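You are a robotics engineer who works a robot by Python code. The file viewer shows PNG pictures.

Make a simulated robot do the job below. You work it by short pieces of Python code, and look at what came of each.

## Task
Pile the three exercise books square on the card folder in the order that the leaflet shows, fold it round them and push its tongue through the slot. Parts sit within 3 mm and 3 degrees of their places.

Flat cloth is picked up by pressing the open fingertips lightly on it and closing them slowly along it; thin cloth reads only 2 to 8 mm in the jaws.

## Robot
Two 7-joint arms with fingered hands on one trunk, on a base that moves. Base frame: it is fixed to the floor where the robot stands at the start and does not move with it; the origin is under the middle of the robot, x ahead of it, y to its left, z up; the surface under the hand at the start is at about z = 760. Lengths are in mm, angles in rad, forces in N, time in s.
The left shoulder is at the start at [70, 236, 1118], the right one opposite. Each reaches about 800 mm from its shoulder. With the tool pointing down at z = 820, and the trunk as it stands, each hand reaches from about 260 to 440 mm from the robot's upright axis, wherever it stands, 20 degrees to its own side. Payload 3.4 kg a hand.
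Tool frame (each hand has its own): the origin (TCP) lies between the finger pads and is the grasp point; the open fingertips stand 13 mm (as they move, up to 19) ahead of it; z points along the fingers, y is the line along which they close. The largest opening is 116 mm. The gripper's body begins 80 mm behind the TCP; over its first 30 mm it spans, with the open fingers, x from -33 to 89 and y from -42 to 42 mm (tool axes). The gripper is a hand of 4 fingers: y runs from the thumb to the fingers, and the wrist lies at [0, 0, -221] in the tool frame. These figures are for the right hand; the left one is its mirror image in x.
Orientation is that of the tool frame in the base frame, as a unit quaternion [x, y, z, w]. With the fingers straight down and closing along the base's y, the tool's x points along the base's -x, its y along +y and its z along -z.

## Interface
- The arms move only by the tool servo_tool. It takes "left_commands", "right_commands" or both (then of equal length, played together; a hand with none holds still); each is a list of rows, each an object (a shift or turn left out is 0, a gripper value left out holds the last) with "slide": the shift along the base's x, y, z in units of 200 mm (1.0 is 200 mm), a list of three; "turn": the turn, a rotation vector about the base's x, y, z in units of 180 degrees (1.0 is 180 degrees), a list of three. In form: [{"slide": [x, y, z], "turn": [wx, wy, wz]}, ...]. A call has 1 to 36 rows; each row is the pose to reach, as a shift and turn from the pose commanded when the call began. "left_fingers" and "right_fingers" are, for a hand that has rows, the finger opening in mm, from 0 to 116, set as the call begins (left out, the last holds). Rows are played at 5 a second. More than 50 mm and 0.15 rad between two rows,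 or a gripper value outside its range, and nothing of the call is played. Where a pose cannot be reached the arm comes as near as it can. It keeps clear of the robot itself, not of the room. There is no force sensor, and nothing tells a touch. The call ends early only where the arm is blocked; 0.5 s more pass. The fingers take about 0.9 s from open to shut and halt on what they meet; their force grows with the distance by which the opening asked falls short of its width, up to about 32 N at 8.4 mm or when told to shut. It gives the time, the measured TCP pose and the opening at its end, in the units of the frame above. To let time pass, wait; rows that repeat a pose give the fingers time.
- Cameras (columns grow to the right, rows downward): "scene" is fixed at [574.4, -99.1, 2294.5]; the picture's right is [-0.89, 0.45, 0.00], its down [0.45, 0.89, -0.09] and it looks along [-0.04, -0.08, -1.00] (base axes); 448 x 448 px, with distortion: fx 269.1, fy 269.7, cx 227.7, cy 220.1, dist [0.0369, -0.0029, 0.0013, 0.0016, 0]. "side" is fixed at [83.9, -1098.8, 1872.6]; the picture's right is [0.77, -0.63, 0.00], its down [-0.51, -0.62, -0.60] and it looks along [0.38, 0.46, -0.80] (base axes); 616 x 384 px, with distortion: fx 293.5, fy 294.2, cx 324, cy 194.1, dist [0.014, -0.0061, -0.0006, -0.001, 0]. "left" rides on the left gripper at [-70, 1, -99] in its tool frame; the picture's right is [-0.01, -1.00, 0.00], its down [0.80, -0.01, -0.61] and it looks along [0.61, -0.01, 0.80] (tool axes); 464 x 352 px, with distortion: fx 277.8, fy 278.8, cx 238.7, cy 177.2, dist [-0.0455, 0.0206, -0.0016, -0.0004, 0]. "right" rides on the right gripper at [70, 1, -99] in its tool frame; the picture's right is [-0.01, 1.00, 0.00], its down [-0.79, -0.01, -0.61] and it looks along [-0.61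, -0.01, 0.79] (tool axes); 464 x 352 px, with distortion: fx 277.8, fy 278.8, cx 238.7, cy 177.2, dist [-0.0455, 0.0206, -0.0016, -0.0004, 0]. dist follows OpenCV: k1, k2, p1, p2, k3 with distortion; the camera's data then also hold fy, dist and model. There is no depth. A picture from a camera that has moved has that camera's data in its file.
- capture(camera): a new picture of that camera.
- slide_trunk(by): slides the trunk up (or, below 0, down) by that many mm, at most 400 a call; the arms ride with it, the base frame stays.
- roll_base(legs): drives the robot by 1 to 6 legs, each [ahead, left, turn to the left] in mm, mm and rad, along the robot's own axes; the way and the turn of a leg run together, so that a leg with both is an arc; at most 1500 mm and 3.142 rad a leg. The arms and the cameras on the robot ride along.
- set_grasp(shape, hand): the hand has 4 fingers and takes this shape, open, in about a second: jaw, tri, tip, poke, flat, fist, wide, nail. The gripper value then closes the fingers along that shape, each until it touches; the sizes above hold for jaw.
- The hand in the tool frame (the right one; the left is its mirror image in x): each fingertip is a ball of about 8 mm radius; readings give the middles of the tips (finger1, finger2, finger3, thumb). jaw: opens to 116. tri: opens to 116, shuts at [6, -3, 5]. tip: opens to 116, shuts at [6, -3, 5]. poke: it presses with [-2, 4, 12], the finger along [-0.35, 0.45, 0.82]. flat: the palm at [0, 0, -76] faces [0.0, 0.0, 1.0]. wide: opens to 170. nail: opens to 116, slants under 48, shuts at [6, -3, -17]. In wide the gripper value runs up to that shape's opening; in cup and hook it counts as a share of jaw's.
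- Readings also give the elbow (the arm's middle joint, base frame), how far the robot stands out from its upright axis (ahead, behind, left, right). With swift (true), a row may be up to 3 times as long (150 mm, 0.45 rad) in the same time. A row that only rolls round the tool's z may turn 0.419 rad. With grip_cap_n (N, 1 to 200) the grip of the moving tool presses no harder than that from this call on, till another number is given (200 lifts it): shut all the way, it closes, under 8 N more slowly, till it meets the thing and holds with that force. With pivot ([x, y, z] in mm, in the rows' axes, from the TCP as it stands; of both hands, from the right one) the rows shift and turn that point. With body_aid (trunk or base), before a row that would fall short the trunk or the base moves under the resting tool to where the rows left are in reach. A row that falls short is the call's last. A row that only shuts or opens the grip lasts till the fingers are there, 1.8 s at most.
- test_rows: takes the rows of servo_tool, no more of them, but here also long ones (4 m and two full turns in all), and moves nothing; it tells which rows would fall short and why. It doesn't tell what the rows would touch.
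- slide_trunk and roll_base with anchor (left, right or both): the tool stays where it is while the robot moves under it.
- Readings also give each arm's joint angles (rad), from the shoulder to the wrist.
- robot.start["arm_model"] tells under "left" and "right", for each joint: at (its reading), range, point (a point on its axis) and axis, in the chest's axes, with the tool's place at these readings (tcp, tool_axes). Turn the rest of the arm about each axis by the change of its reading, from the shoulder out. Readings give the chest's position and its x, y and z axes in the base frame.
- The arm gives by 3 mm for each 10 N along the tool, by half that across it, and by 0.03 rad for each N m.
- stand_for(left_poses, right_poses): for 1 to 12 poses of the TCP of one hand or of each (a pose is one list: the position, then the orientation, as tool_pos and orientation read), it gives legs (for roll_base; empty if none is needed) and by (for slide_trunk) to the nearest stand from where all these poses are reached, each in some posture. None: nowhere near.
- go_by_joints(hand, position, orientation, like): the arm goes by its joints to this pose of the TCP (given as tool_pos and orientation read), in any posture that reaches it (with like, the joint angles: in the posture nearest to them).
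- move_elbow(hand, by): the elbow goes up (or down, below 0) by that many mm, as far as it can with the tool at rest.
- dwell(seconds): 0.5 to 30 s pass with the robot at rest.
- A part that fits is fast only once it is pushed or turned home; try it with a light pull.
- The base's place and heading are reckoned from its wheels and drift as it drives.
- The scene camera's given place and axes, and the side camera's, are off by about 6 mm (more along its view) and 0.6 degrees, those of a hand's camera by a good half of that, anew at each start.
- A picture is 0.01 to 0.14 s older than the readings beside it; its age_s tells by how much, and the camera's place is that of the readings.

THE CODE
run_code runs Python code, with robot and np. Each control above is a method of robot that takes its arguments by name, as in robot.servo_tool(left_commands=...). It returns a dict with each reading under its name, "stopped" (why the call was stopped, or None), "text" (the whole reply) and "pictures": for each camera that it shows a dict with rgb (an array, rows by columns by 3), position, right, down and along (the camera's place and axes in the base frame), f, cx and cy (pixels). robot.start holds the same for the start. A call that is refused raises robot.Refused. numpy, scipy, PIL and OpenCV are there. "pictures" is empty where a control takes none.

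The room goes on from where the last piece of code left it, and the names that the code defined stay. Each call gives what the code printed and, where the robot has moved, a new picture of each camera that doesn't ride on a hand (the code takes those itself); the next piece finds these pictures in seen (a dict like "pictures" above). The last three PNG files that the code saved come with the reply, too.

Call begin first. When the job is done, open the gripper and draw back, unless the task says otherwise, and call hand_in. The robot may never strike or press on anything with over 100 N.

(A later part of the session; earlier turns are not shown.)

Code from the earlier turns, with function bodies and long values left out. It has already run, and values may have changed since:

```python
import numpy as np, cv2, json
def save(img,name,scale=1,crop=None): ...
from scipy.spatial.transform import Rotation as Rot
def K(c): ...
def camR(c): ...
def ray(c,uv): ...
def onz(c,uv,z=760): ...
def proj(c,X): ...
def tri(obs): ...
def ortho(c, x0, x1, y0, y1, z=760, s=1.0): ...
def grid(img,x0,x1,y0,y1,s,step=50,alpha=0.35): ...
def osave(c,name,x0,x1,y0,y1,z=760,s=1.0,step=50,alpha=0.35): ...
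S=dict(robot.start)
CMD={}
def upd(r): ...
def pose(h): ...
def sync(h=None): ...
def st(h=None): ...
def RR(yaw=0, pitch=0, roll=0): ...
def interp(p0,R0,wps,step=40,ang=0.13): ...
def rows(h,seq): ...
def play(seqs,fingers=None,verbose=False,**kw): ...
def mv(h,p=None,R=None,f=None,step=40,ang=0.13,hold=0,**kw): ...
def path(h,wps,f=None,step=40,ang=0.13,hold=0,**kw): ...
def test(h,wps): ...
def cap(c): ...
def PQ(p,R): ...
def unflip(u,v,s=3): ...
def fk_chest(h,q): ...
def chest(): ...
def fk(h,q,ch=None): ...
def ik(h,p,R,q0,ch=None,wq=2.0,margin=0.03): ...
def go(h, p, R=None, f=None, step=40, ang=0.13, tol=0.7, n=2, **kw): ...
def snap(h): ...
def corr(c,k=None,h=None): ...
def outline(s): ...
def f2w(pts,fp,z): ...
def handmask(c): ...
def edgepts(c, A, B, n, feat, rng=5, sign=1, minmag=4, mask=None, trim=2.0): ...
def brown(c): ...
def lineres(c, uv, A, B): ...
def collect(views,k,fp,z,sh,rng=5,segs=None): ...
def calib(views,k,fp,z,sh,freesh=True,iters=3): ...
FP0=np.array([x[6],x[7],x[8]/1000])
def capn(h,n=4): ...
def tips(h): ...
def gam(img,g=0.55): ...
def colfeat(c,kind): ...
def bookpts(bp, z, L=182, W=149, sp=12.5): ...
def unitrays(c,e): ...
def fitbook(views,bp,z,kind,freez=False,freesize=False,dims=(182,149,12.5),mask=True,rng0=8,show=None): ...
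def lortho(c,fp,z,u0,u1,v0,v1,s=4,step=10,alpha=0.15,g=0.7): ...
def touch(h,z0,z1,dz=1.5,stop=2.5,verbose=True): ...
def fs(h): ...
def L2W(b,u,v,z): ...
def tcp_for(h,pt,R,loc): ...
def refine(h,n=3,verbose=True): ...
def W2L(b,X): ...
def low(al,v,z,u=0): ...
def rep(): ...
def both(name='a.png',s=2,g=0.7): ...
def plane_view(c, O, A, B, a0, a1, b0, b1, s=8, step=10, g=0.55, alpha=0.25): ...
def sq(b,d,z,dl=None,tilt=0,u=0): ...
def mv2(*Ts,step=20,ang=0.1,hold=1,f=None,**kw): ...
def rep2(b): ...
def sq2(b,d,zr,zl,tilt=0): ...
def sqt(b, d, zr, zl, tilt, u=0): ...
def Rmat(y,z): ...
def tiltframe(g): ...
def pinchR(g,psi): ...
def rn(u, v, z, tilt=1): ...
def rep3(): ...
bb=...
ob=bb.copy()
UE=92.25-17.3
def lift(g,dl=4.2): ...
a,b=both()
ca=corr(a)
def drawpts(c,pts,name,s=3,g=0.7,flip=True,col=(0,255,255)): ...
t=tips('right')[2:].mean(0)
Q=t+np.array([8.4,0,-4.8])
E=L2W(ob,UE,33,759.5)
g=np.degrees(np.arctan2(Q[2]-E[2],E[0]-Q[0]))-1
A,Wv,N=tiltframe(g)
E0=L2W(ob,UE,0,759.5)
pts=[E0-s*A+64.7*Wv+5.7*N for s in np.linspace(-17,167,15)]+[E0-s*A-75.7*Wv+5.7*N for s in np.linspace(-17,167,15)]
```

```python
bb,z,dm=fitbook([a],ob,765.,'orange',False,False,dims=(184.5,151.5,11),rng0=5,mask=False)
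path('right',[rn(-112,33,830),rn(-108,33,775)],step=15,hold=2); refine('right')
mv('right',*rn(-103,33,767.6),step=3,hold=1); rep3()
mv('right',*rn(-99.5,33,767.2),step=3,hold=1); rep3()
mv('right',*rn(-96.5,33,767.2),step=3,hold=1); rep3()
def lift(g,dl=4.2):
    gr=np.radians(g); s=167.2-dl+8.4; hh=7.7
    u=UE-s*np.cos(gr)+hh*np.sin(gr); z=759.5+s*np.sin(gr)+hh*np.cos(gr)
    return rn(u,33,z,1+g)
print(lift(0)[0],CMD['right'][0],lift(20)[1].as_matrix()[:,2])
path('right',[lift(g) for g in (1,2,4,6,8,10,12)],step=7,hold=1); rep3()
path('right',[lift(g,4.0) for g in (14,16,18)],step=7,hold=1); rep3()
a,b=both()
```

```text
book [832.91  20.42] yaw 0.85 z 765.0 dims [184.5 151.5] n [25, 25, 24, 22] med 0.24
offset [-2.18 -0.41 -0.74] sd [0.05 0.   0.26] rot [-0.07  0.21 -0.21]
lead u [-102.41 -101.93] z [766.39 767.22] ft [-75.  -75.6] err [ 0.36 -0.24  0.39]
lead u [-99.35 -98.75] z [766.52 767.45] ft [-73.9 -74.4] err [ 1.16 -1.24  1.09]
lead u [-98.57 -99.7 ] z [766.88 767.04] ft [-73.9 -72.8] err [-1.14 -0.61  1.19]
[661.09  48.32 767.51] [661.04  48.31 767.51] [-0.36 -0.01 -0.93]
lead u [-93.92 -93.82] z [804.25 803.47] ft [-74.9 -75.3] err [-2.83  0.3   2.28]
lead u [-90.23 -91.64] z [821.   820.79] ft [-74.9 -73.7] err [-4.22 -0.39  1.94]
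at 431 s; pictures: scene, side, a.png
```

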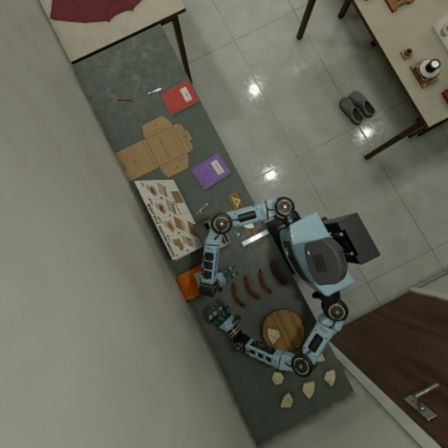

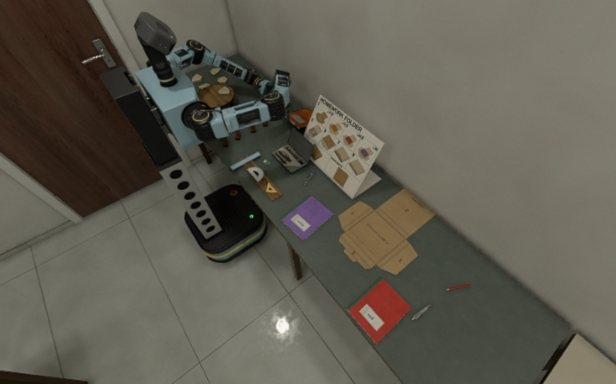

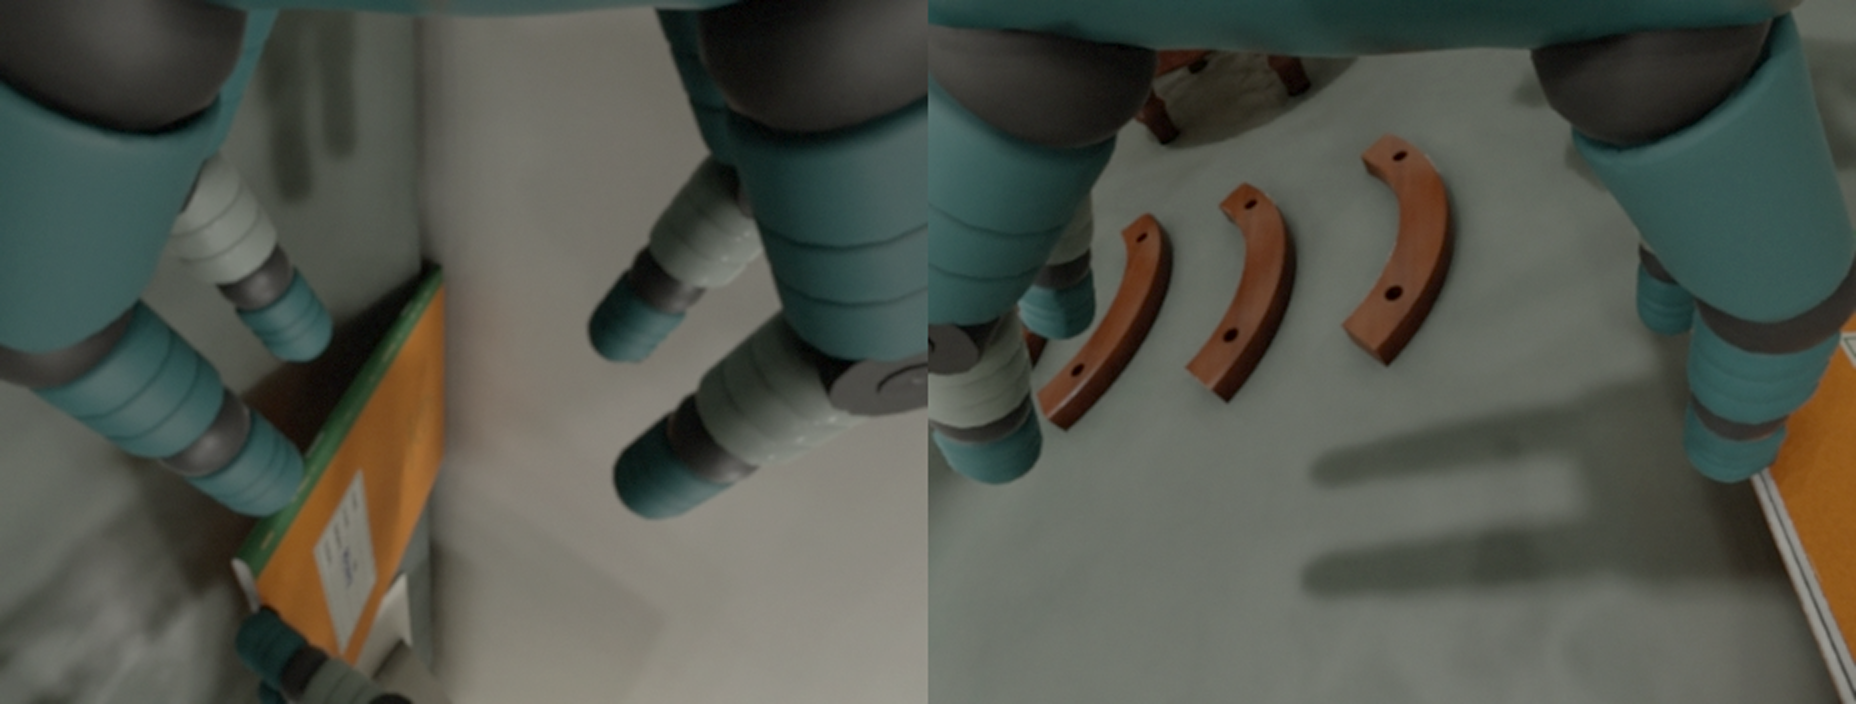

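```python
path('right',[lift(g,dl) for g,dl in ((20,3.8),(22,3.6),(24,3.4),(26,3.2))],step=7,hold=1); rep3()
a,b=both()
ca=corr(a)
t=tips('right')[2:].mean(0); A,Wv,N=tiltframe(26); Q=t+8.4*A-2*N
C=L2W(ob,92.25,33,765); print('Q',Q,'C',C,'dist',np.linalg.norm(Q-C))
g=np.degrees(np.arctan2(Q[2]-C[2],C[0]-Q[0])); print(g)
A,Wv,N=tiltframe(g); C0=L2W(ob,92.25,0,765)
pts=[C0-s*A+64.7*Wv for s in np.linspace(0,184,15)]+[C0-s*A-75.7*Wv for s in np.linspace(0,184,15)]
drawpts(ca,pts,'b.png')
```

```text
lead u [-79.7  -79.39] z [843.27 842.63] ft [-74.9 -75.7] err [-3.01  0.76  1.94]
Q [759.42  51.76 837.47] C [924.51  55.24 765.  ] dist 180.3298190227737
23.70149606289752
at 434 s; pictures: scene, side, a.png, b.png
```

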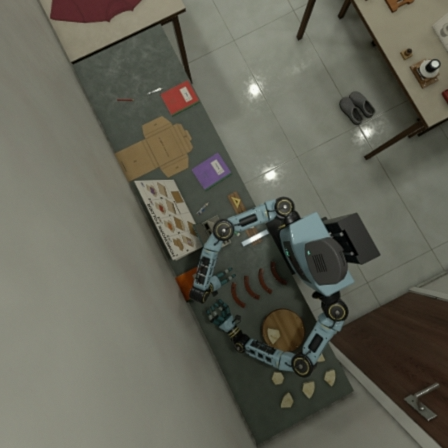

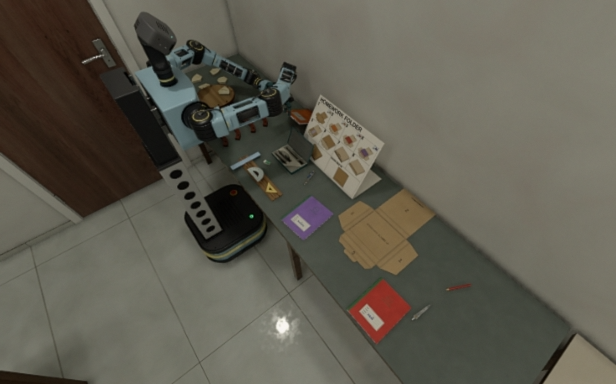

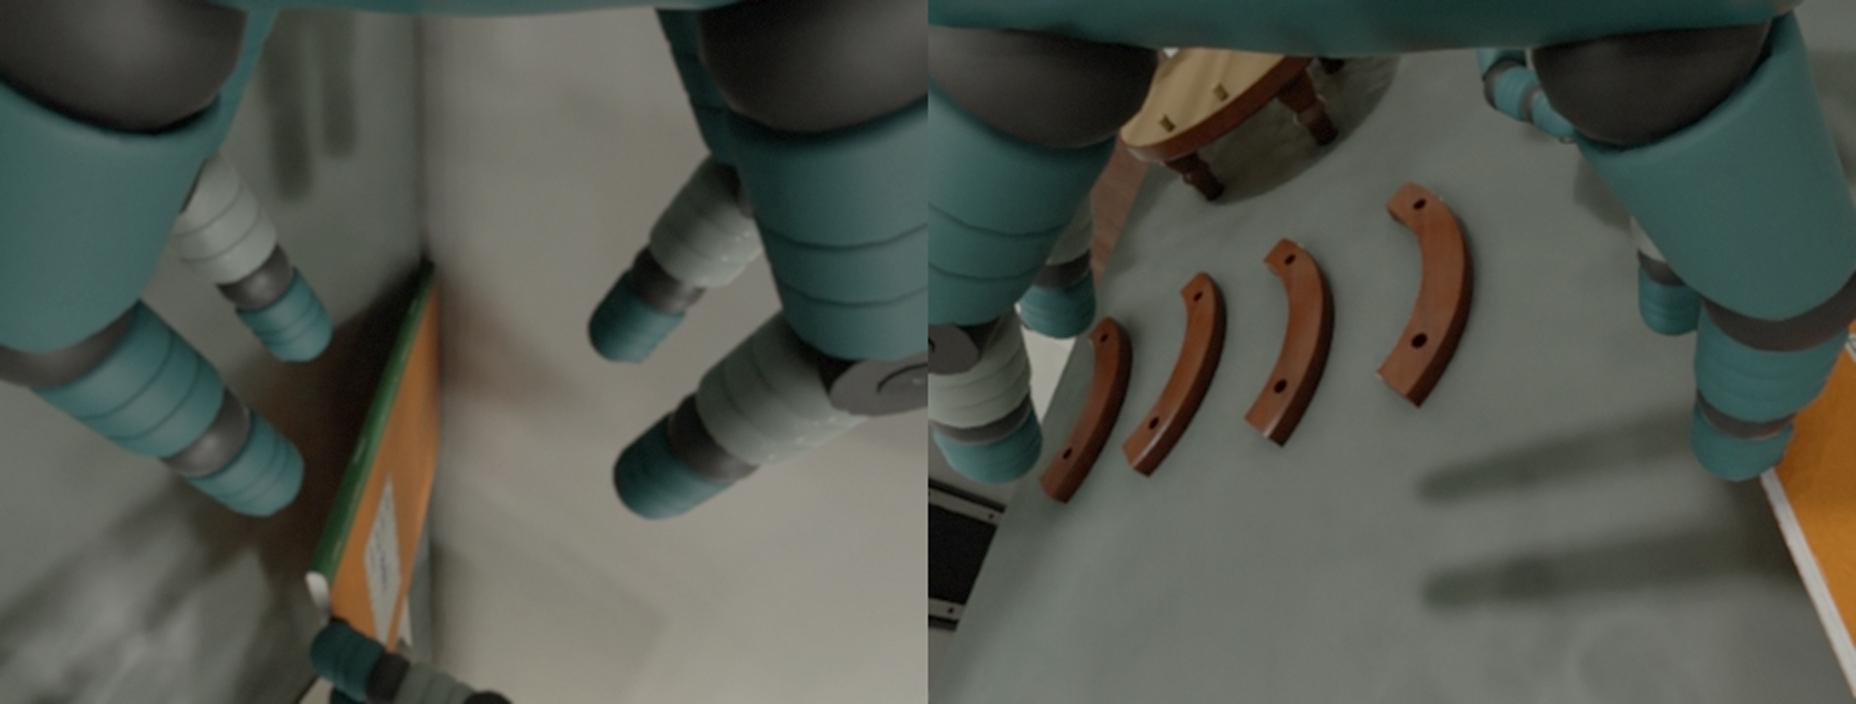

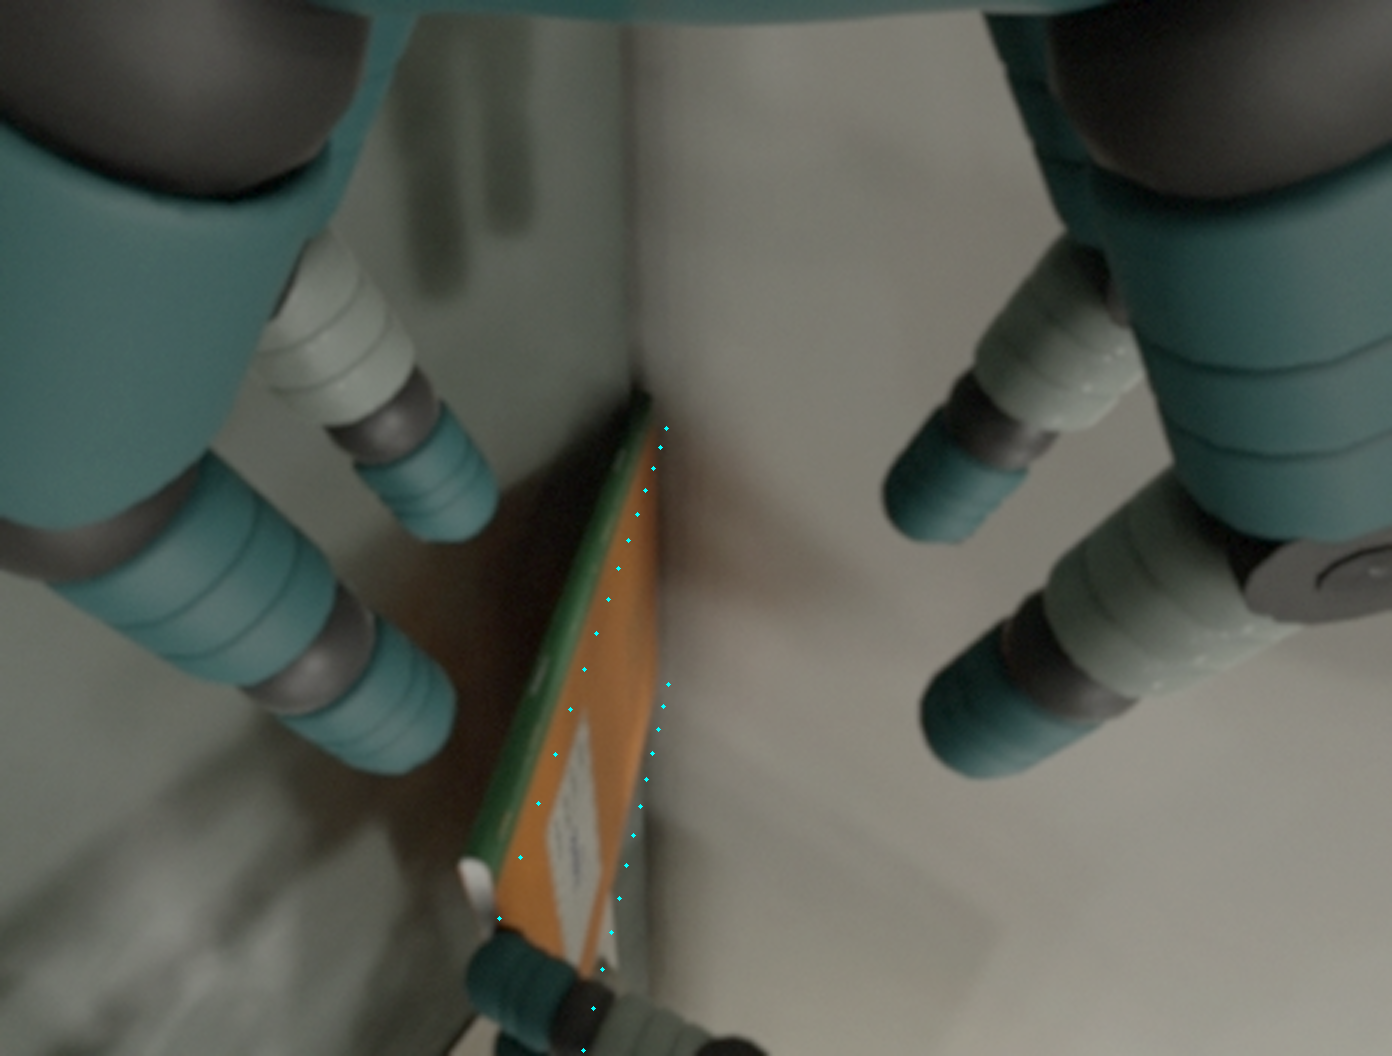

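```python
g=26.0
A,Wv,N=tiltframe(g); E0=L2W(ob,UE,0,759.5)
def bk(s,v,n): return E0-s*A+v*Wv+n*N
zz=(-Wv*np.cos(np.radians(15))+A*np.sin(np.radians(15)))*np.cos(np.radians(10))-N*np.sin(np.radians(10))
Rp=Rmat(N,zz)
pts=[bk(s,64.7,5.7) for s in np.linspace(-17,167,15)]+[bk(s,-75.7,5.7) for s in np.linspace(-17,167,15)]
drawpts(ca,pts,'b.png')
tgt=bk(127,53,2.9)-5*zz
test('left',[(tgt-60*zz,Rp),(tgt,Rp)])
mv('left',tgt-55*zz,Rp,f=32,step=15,hold=3); refine('left'); rep3()
a=snap('left'); drawpts(corr(a),pts,'a.png')
def inb(h):
    d=tips(h)-E0; return np.c_[-d@A,d@Wv,d@N]
print(inb('left'))
```

```text
every row is in reach
left fingertips at the last pose, as now bent (base frame): [[794.0, 59.0, 858.0], [827.0, 70.0, 842.0], [790.0, 82.0, 777.0], [757.0, 72.0, 793.0]]
offset [-2.08 -1.23  0.02] sd [0.   0.08 0.19] rot [-0.2  -0.11  0.17]
lead u [-79.49 -79.55] z [843.38 844.47] ft [-74.9 -74.5] err [-2.81  0.76  1.94]
[[160.41  96.02  35.78]
 [123.3  105.14  35.35]
 [125.92 113.09 -12.22]
 [162.63 103.26 -12.54]]
at 439 s; pictures: scene, side, b.png, a.png
```

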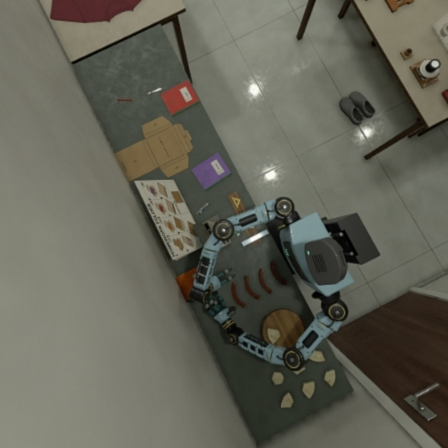

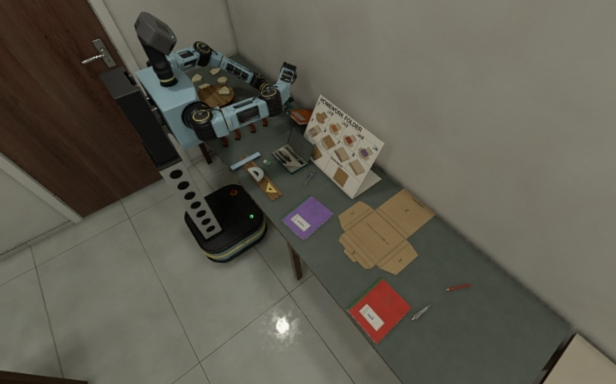

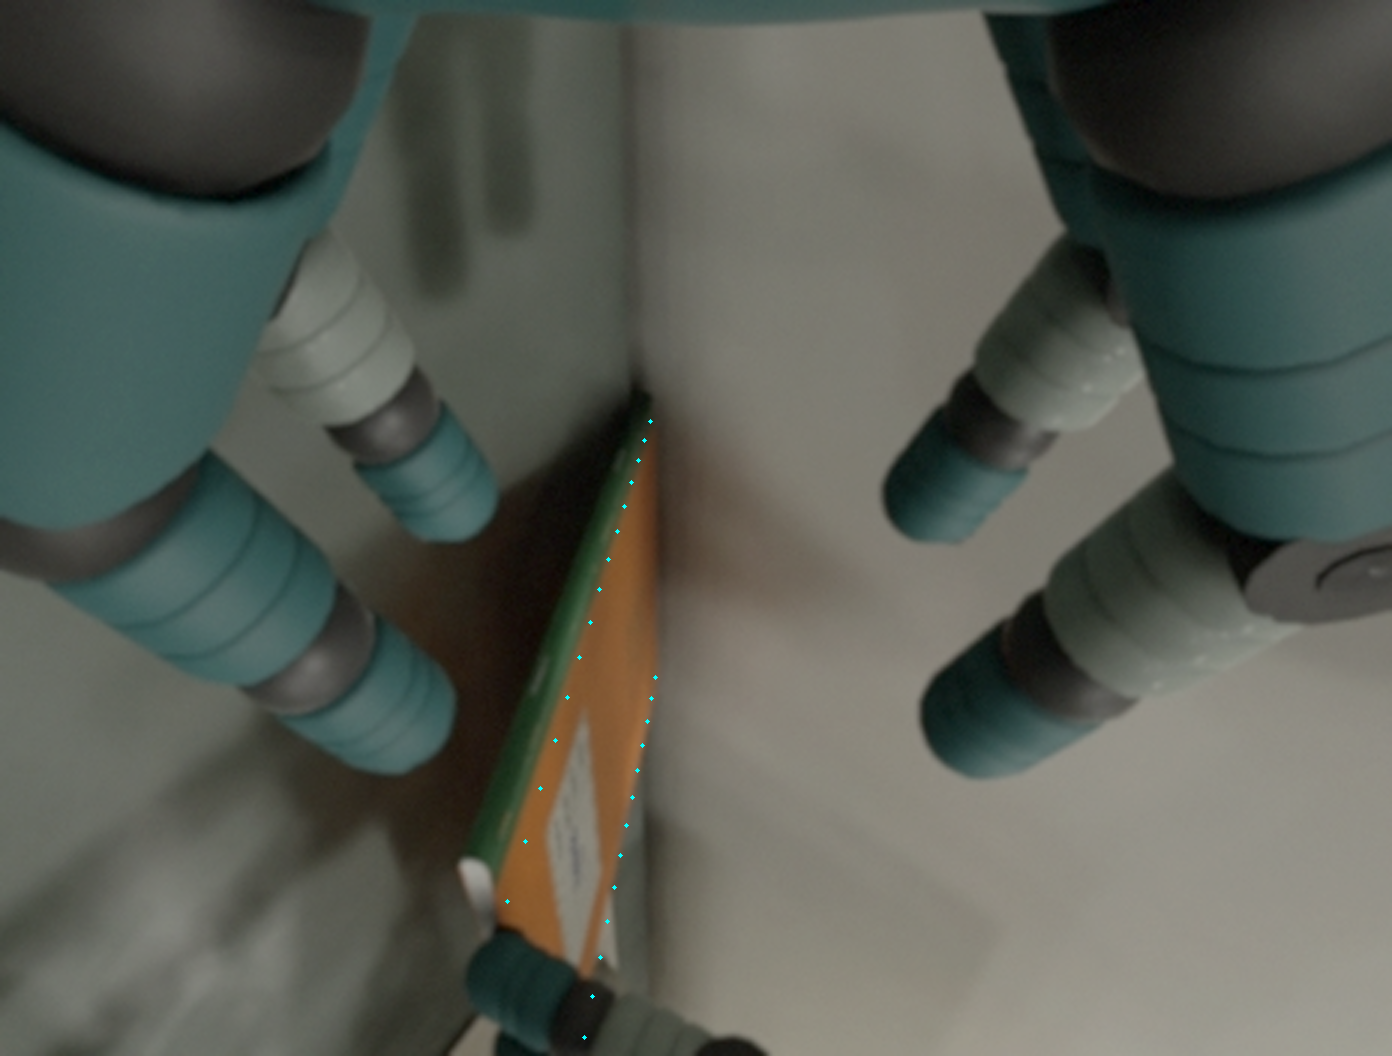

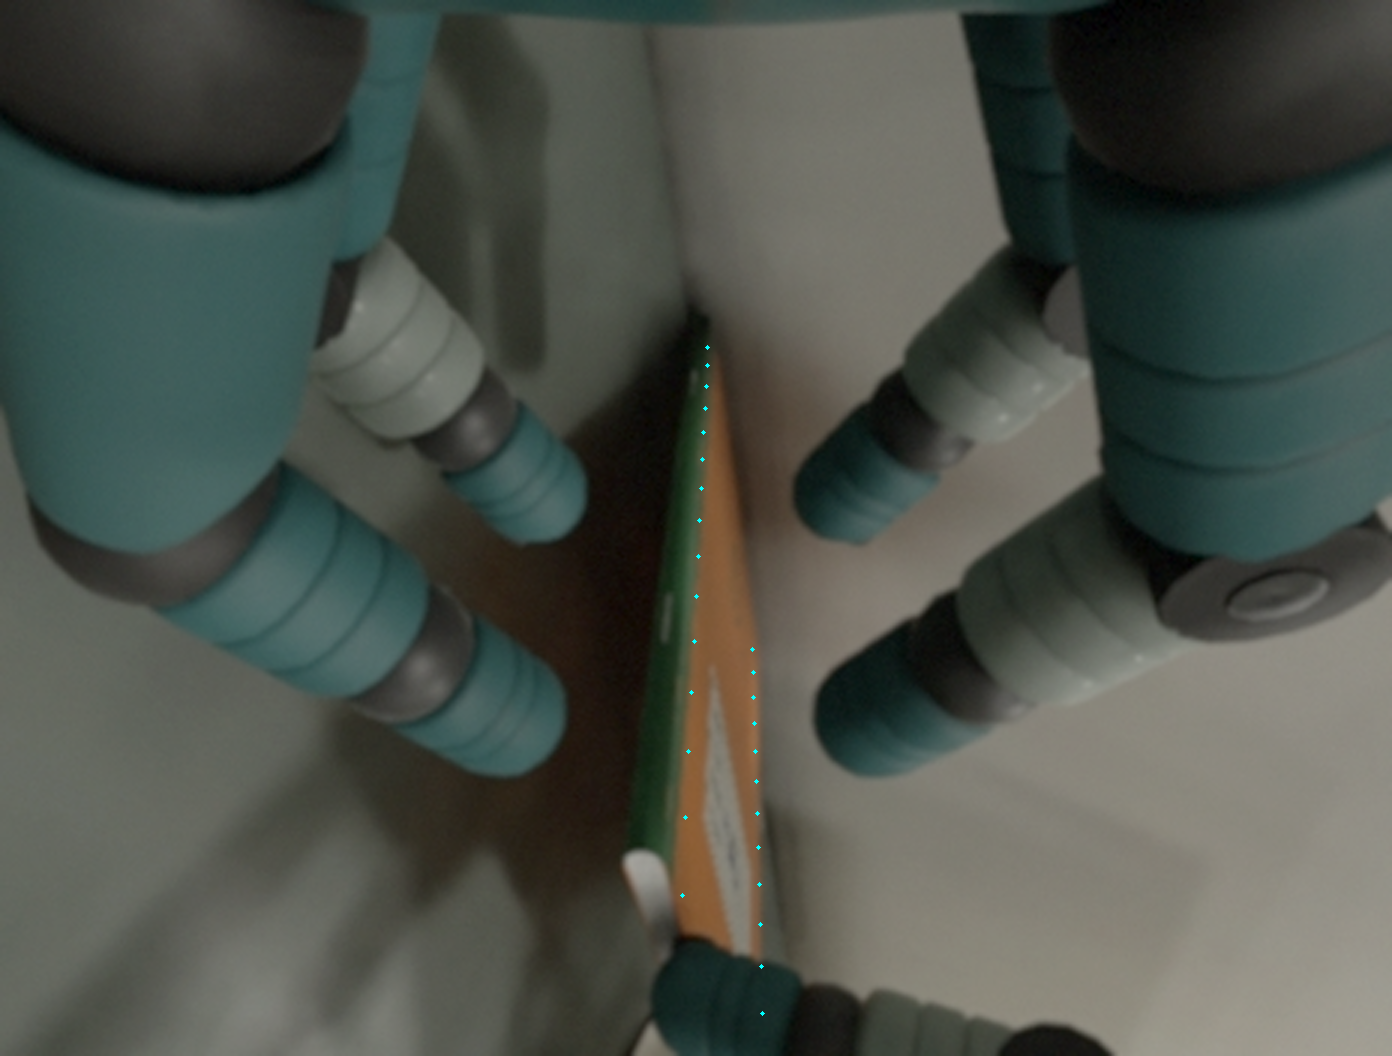

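```python
tgt=bk(125,52,2.3)-5*zz
mv('left',tgt,Rp,step=7,hold=2); print(inb('left')); rep3()
a=snap('left')
mv('left',f=0,hold=5,grip_cap_n=200); fs('left'); print(inb('left')); rep3()
b=snap('left')
p,R=CMD['right']
path('right',[(p-15*A,R),(p-40*A+30*N+np.array([-20,-30,0]),R)],step=8,hold=1)
c=snap('left')
save(gam(np.hstack([q['rgb'][::-1,::-1] for q in (a,b,c)]),0.7),'a.png',1.4)
```

```text
[[143.15  43.52  25.7 ]
 [106.06  52.69  25.08]
 [108.99  60.8  -22.45]
 [145.68  50.92 -22.57]]
lead u [-79.61 -79.54] z [843.32 842.32] ft [-74.9 -75.6] err [-2.91  0.56  1.94]
left tcp [794.1  74.1 817. ] cmd [794.52  75.59 817.7 ] w 2.0 tipz [830.9  815.36 802.35 817.74] ft [ 7.8  3.4  9.   4.2 -6.1  5.8 -6.9  4.1]
[[143.38  45.84   9.51]
 [106.05  54.92  10.43]
 [107.42  55.56  -4.72]
 [143.32  47.72  -5.1 ]]
lead u [-79.14 -79.83] z [844.17 844.29] ft [-74.9 -74.4] err [-2.61  0.76  2.44]
at 446 s; pictures: scene, side, a.png
```

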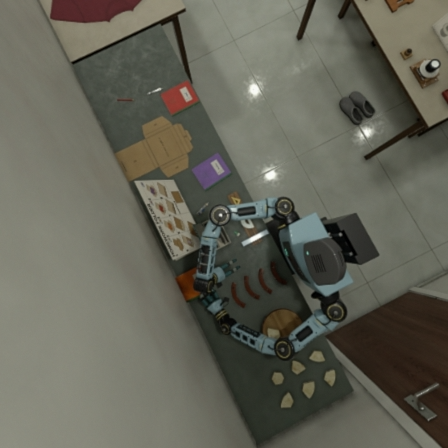

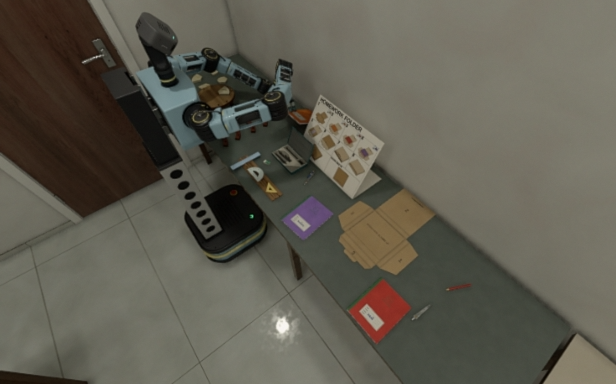

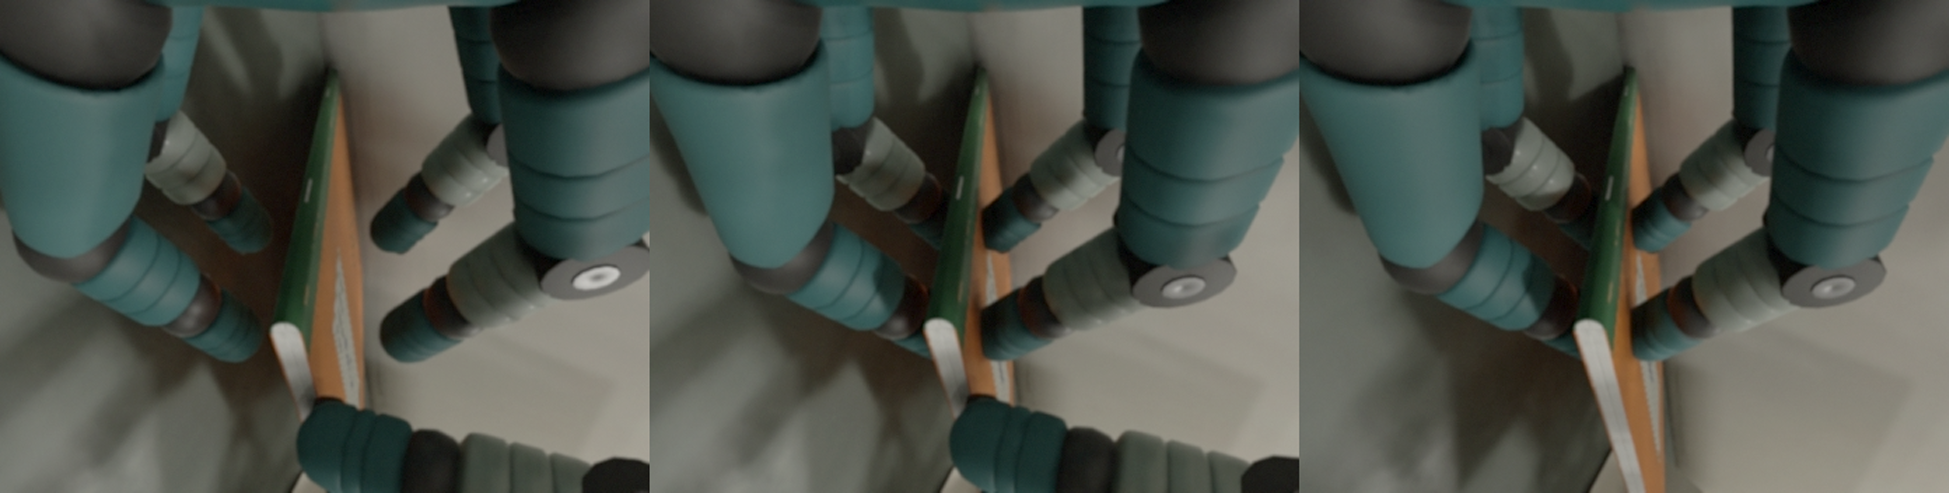

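```python
BOOK_IN_HAND=None
p,R=pose('left'); Rb=Rot.from_matrix(np.c_[A,Wv,N]); cb=bk(75,0,2.9)
BOOK_IN_HAND=(R.inv().apply(cb-p),R.inv()*Rb)
path('right',[([620,-20,960],RR(91,0,10)),([560,-110,1010],RR(60,0))],step=30,hold=1)
p,R=CMD['left']
path('left',[(p-15*A+3*N,R),(p-40*A+np.array([0,0,45]),R)],step=6,hold=2); fs('left')
a=snap('left'); save(gam(a['rgb'][::-1,::-1],0.7),'a.png',2)
```

```text
left tcp [757.   76.2 878.2] cmd [758.58  74.64 880.24] w 2.0 tipz [892.12 876.52 863.47 879.01] ft [ 7.8  3.4  9.1  3.9 -6.1  5.8 -6.9  4.1]
at 452 s; pictures: scene, side, a.png
```

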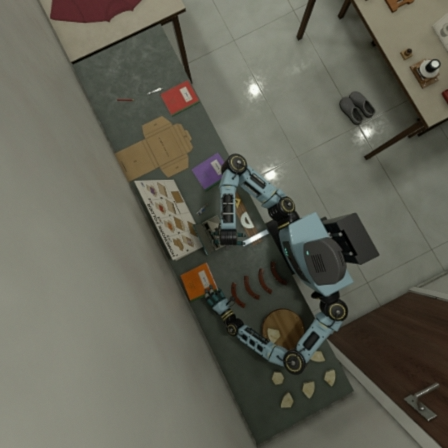

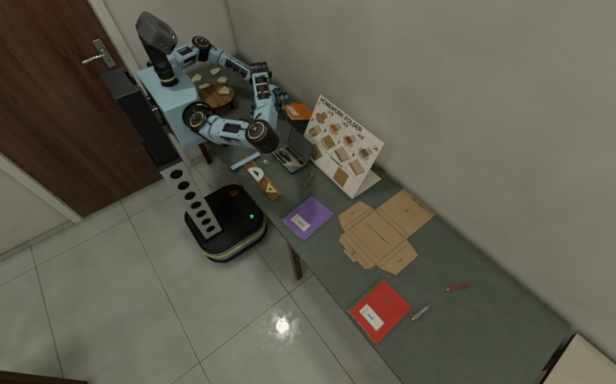

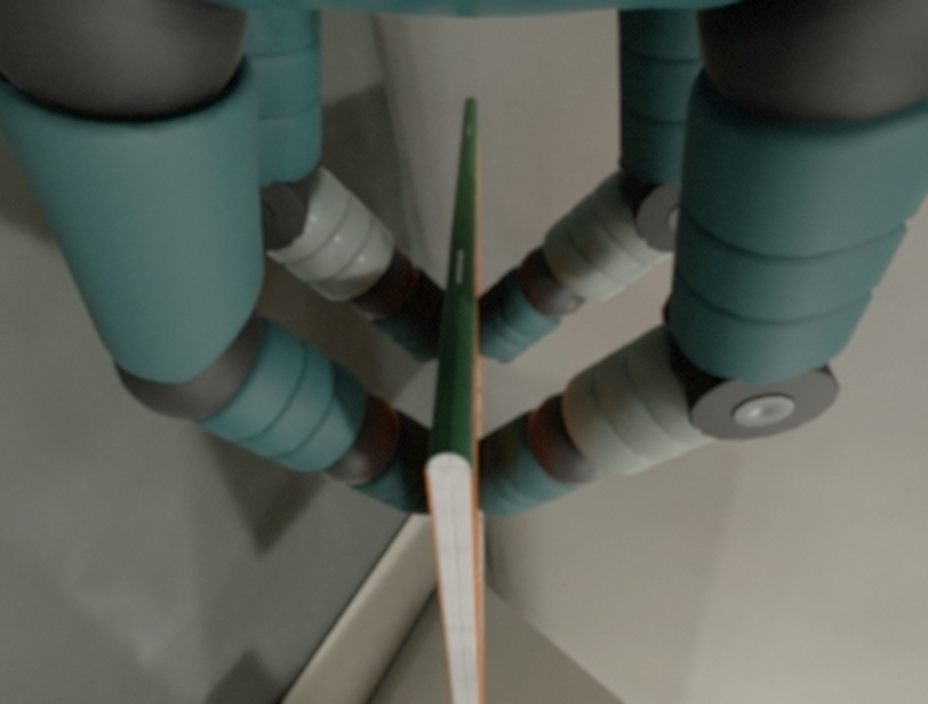

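```python
c15,s15=np.cos(np.radians(15)),np.sin(np.radians(15))
ub=np.array([c15,0,s15]); vb=np.array([s15,0,-c15]); nb=np.array([0,1.,0]); print(np.cross(ub,vb))
BIH=(np.array([0,0,5.])+50*ub-51*vb,Rot.from_matrix(np.c_[ub,vb,nb]))
def bookR(yaw,tilt):
    # yaw of the book's u axis; tilt>0: the fore-edge hangs lower than the spine
    return Rot.from_euler('z',yaw,degrees=True)*Rot.from_euler('x',tilt,degrees=True)
def handfor(pc,Rb,bih):
    R=Rb*bih[1].inv(); return np.array(pc)-R.apply(bih[0]),R
mv('right',[540,-190,1020],RR(30,0),step=30)
Rc=bookR(90,35)*BIH[1].inv(); print(Rc.as_matrix())
Rm=bookR(40,25)*BIH[1].inv()
wps=[([720,150,960],CMD['left'][1]),([690,230,990],Rm),([680,280,1000],Rc)]
test('left',wps)
```

```text
[-0.  1.  0.]
[[-0.21  0.57  0.79]
 [ 0.97 -0.    0.26]
 [ 0.15  0.82 -0.55]]
left hand would fall short: row 2, 3 (row 2: joint 3, 4 at its end (1 is at the shoulder); short by 3.0 mm and 0.035 rad; another posture of the arm reaches the last pose; with body_aid the robot looks for a place from which the rows are in reach)
left fingertips at the last pose, as now bent (base frame): [[692.0, 263.0, 1001.0], [685.0, 300.0, 1008.0], [677.0, 300.0, 995.0], [683.0, 263.0, 989.0]]
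at 455 s; pictures: scene, side
```

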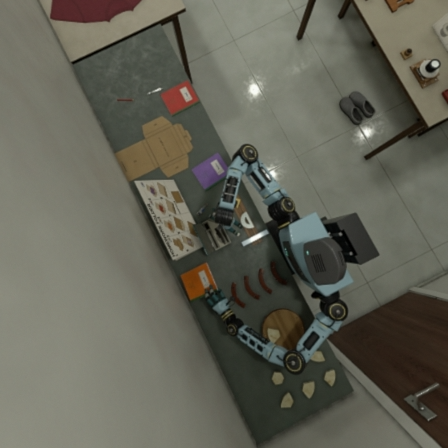

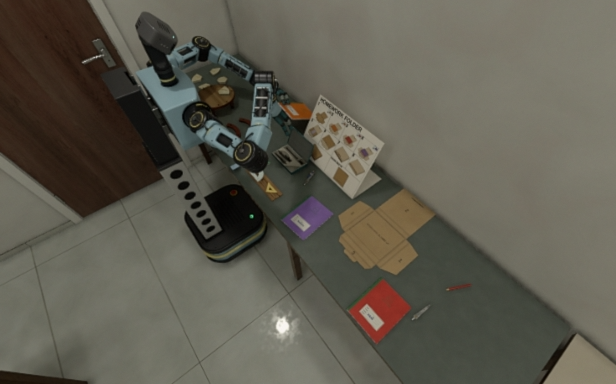

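```python
mv('left',[740,130,970],step=20,hold=1); fs('left')
r=upd(robot.roll_base(legs=[[-300,0,0]])); sync(); st()
wps=[([480,200,980],Rm),([520,280,980],Rc)]
test('left',wps)
```

```text
left tcp [739.8 129.4 968.6] cmd [740. 130. 970.] w 2.0 tipz [982.5  966.91 953.86 969.4 ] ft [ 7.8  3.4  9.1  3.9 -6.1  5.8 -6.9  4.1]
left [436.3 132.3 970.5] x [ 0.86  0.28 -0.43] y [ 0.48 -0.16  0.86] z [ 0.18 -0.95 -0.27] w 2.0 q [ 1.81  0.82 -2.13  1.75  0.26  0.52  1.69] el [ 190.9  534.7 1146.1]
right [ 237.6 -187.3 1021.3] x [-0.87 -0.5   0.  ] y [-0.5   0.87  0.  ] z [-0. -0. -1.] w 134.5 q [ 2.09  1.49 -1.6   2.31  1.94 -1.89 -1.21] el [  33.5 -389.1 1141.3]
t 459.3 base [-80.3, 114.6, 0.005] chest [-77.9, 114.7, 1114.0] out [561.0, 263.0, 495.0, 572.0]
every row is in reach
left fingertips at the last pose, as now bent (base frame): [[531.0, 263.0, 981.0], [524.0, 300.0, 987.0], [516.0, 300.0, 974.0], [523.0, 263.0, 968.0]]
at 459 s; pictures: scene, side
```

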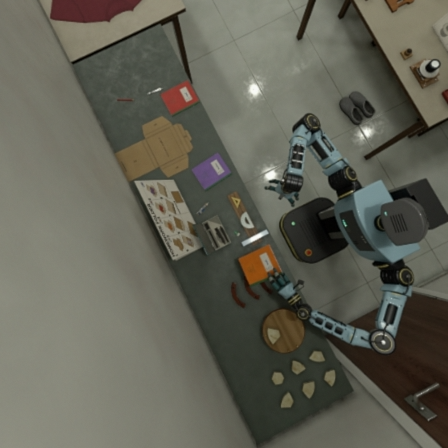

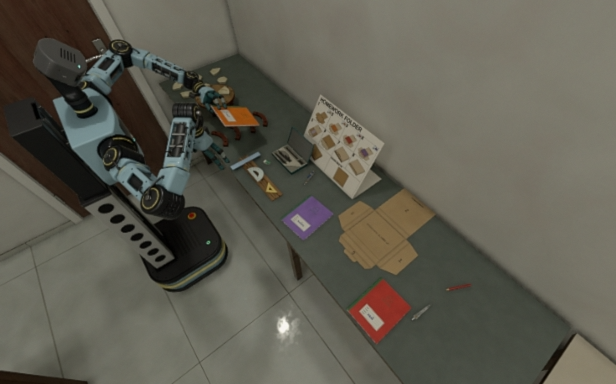

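```python
path('left',[([480,180,1005],Rm),([520,250,1010],Rc)],step=20,ang=0.08,hold=1); fs('left')
a=snap('left')
r=upd(robot.roll_base(legs=[[0,-1000,0]])); sync(); st()
b=snap('left')
save(gam(np.hstack([q['rgb'][::-1,::-1] for q in (a,b)]),0.7),'a.png',2)
```

```text
left tcp [ 519.7  249.9 1010.2] cmd [ 520.  250. 1010.] w 2.0 tipz [1011.73 1018.38 1004.72  999.56] ft [ 7.8  3.5  9.1  3.9 -6.1  5.8 -6.9  4.1]
left [ 525.5 -758.1 1010.4] x [-0.21  0.97  0.15] y [0.58 0.   0.82] z [ 0.79  0.26 -0.56] w 1.1 q [ 2.1   0.47 -2.09  1.88  0.94 -1.33  1.68] el [ 220.9 -553.7 1230.6]
right [  246.2 -1194.7  1021.7] x [-0.86 -0.5   0.  ] y [-0.5   0.86  0.  ] z [-0.  0. -1.] w 134.5 q [ 2.08  1.49 -1.6   2.32  1.94 -1.89 -1.2 ] el [   47.4 -1399.1  1139. ]
t 469.9 base [-75.3, -892.3, 0.005] chest [-71.2, -895.6, 1115.1] out [623.0, 263.0, 406.0, 573.0]
at 470 s; pictures: scene, side, a.png
```

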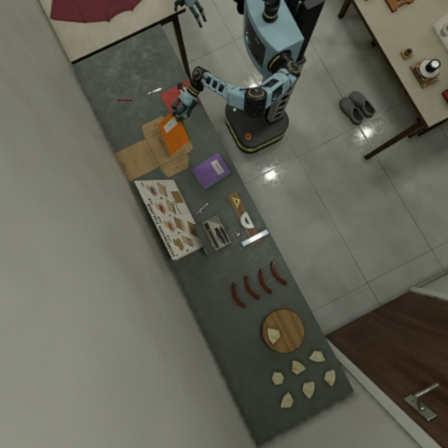

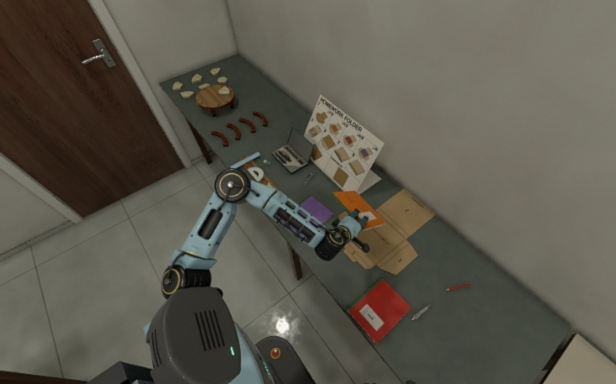

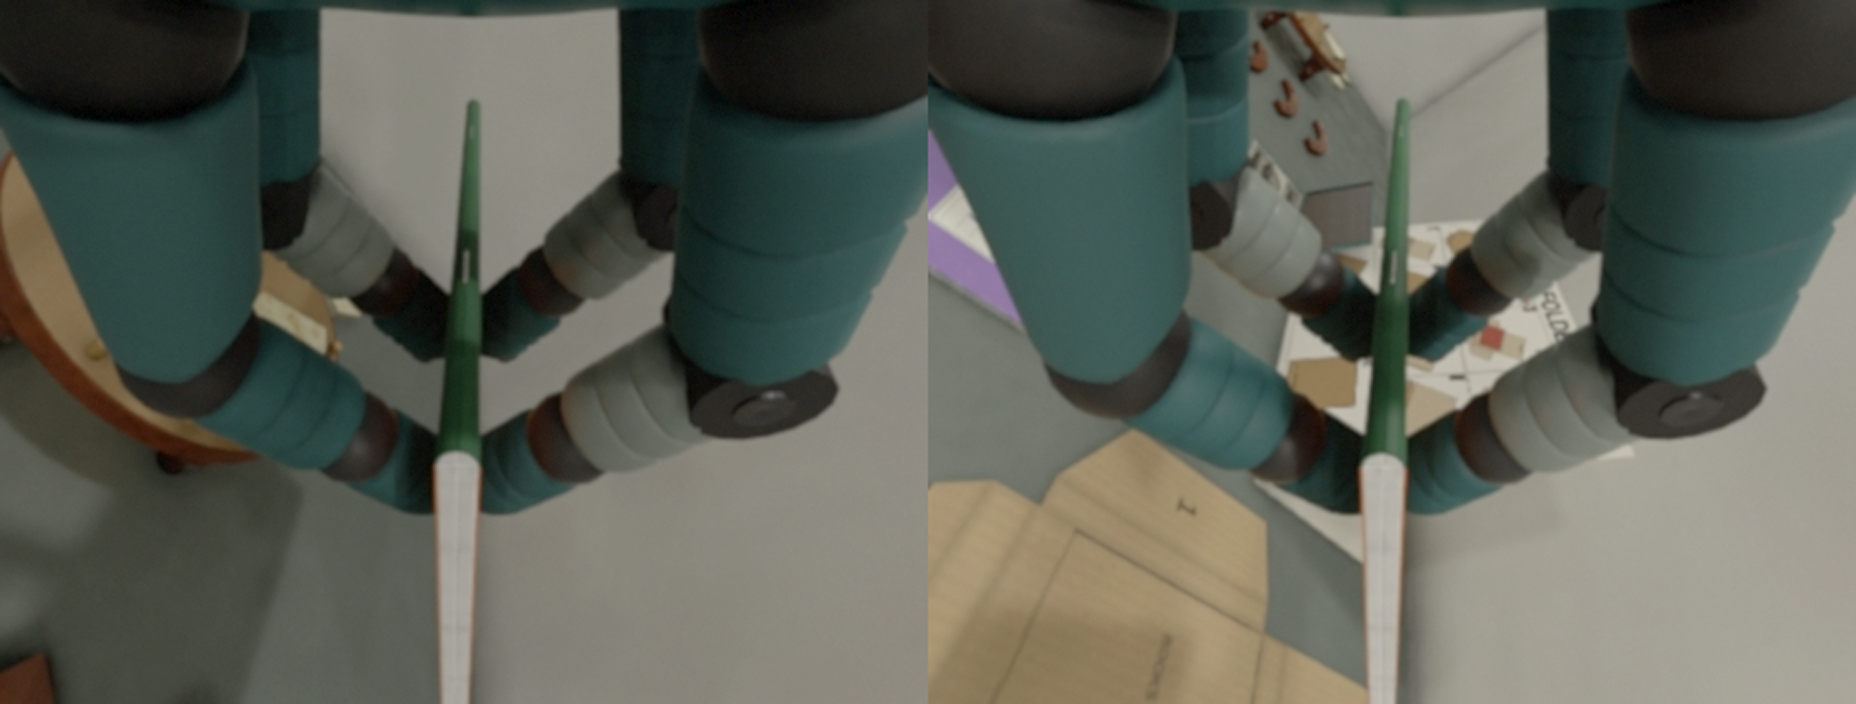

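```python
FPn=FP0.copy()
def place_pose(fp,tau,phi,zedge,du=0,dv=0,bih=None):
    bih=bih or BIH
    Rb=bookR(90+np.degrees(fp[2]),tau); M=Rb.as_matrix()
    edge=f2w([(-1.5+du,dv)],fp,zedge)[0]          # middle of the fore-edge, underside
    pc=edge+75.7*M[:,1]+2.85*M[:,2]
    p,R=handfor(pc,Rb,bih); piv=p+R.apply([0,0,5])
    R2=R*Rot.from_euler('x',phi,degrees=True)
    return piv-R2.apply([0,0,5]),R2
for tau,phi in((35,0),(7,38)):
    p,R=place_pose(FPn,tau,phi,762); print(p,R.as_matrix()[:,2],R.as_matrix()[:,0])
Lp=[PQ(*place_pose(FPn,35,0,790)),PQ(*place_pose(FPn,35,0,762)),PQ(*place_pose(FPn,7,38,762))]
Rp_=[PQ([685,-831,780],RR(90,0,8)),PQ([670,-900,900],RR(90,0))]
r=robot.stand_for(left_poses=Lp,right_poses=Rp_); print(r['text'])
def chest_at(x,y,z=1117): return np.array([x+3.5,y-2,z]),np.eye(3)
for bx,by,bz in((150,-820,1117),(185,-830,1117),(150,-780,1080)):
    ch=chest_at(bx,by,bz); print(bx,by,bz)
    for q in Lp:
        s,e=ik('left',np.array(q[:3]),Rot.from_quat(q[3:]),S['left_joint angles'],ch); print('  L',s,round(e,1),fk('left',s,ch)[2][3])
    for q in Rp_:
        s,e=ik('right',np.array(q[:3]),Rot.from_quat(q[3:]),[1.5,0.6,-1.4,1.2,1.5,-1.6,-2.4],ch); print('  R',s,round(e,1))
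```

```text
[ 609.03 -826.73  839.78] [ 0.79  0.26 -0.55] [-0.21  0.97  0.15]
[ 586.33 -826.42  783.79] [ 0.68  0.2  -0.7 ] [-0.26  0.97  0.03]
legs: [[300.0, 150.0, 0.0]]
by: 0.0
150 -820 1117
  L [ 1.76 -0.09 -2.1   1.87  0.87 -1.69  2.22] 0.0 [ 488.8  -632.43 1153.89]
  L [ 1.68 -0.11 -2.14  1.82  0.81 -1.68  2.24] 0.0 [ 490.01 -637.13 1132.52]
  L [ 1.56 -0.04 -2.14  1.82  0.8  -1.56  2.33] 0.0 [ 492.94 -618.82 1100.45]
  R [ 1.31 -0.01 -1.52  0.77  1.45 -1.52 -2.36] 0.0
  R [ 1.49  0.41 -1.45  1.42  1.49 -1.65 -2.14] 0.0
185 -830 1117
  L [ 1.76 -0.09 -2.09  1.99  0.89 -1.77  2.31] 0.0 [ 523.66 -642.94 1154.28]
  L [ 1.68 -0.11 -2.14  1.94  0.82 -1.77  2.32] 0.0 [ 525.05 -647.16 1131.59]
  L [ 1.55 -0.03 -2.14  1.94  0.79 -1.64  2.41] 0.0 [ 527.92 -627.23 1097.14]
  R [ 1.29  0.08 -1.53  1.03  1.44 -1.52 -2.19] 0.0
  R [ 1.48  0.45 -1.45  1.58  1.49 -1.65 -2.02] 0.0
150 -780 1080
  L [ 1.83 -0.19 -2.02  1.77  0.99 -1.69  2.15] 0.0 [ 478.49 -620.42 1137.29]
  L [ 1.76 -0.21 -2.06  1.73  0.93 -1.69  2.17] 0.0 [ 480.71 -625.27 1117.02]
  L [ 1.64 -0.15 -2.06  1.74  0.93 -1.58  2.28] 0.0 [ 487.74 -609.14 1086.08]
  R [ 1.37  0.17 -1.5   0.99  1.48 -1.59 -2.32] 0.0
  R [ 1.54  0.52 -1.41  1.48  1.54 -1.71 -2.19] 0.0
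at 470 s; pictures: scene, side
```

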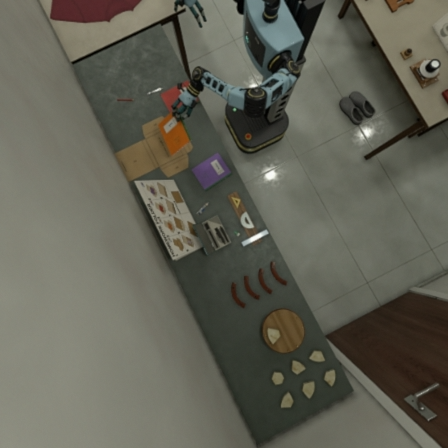

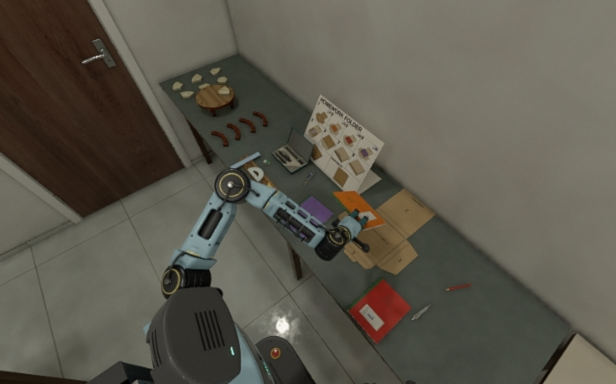

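```python
mv('left',[595,-815,950],step=20,hold=1)
r=upd(robot.roll_base(legs=[[235,70,-0.005]],anchor='left')); sync(); st()
upd(robot.set_grasp(shape='wide',hand='right'))
path('right',[([600,-1050,980],RR(70,0)),([670,-960,900],RR(90,0))],hold=2); st('right')
c=snap('right'); save(gam(c['rgb'][::-1,::-1],0.8),'a.png',3)
```

```text
left [ 601.1 -812.3  950.2] x [-0.22  0.97  0.14] y [0.58 0.01 0.82] z [ 0.79  0.26 -0.56] w 0.9 q [ 1.96  0.02 -1.93  2.08  1.04 -1.78  2.18] el [ 493.1 -606.3 1207.1]
right [  486.  -1122.8  1021.8] x [-0.86 -0.5   0.  ] y [-0.5   0.86  0.  ] z [-0.  0. -1.] w 134.5 q [ 2.08  1.49 -1.6   2.32  1.94 -1.89 -1.21] el [  282.9 -1326.   1137.7]
t 477.3 base [165.0, -821.3, 0.002] chest [167.8, -822.5, 1114.9] out [457.0, 263.0, 297.0, 573.0]
right [ 669.3 -959.8  900. ] x [-0. -1.  0.] y [-1.  0.  0.] z [-0. -0. -1.] w 166.1 q [ 1.73  0.63 -1.74  1.62  1.7  -1.49 -2.16] el [  474.  -1194.3  1147.3]
t 480.8 base [164.9, -821.3, 0.002] chest [169.9, -824.1, 1111.3] out [606.0, 263.0, 297.0, 444.0]
at 481 s; pictures: scene, side, a.png
```

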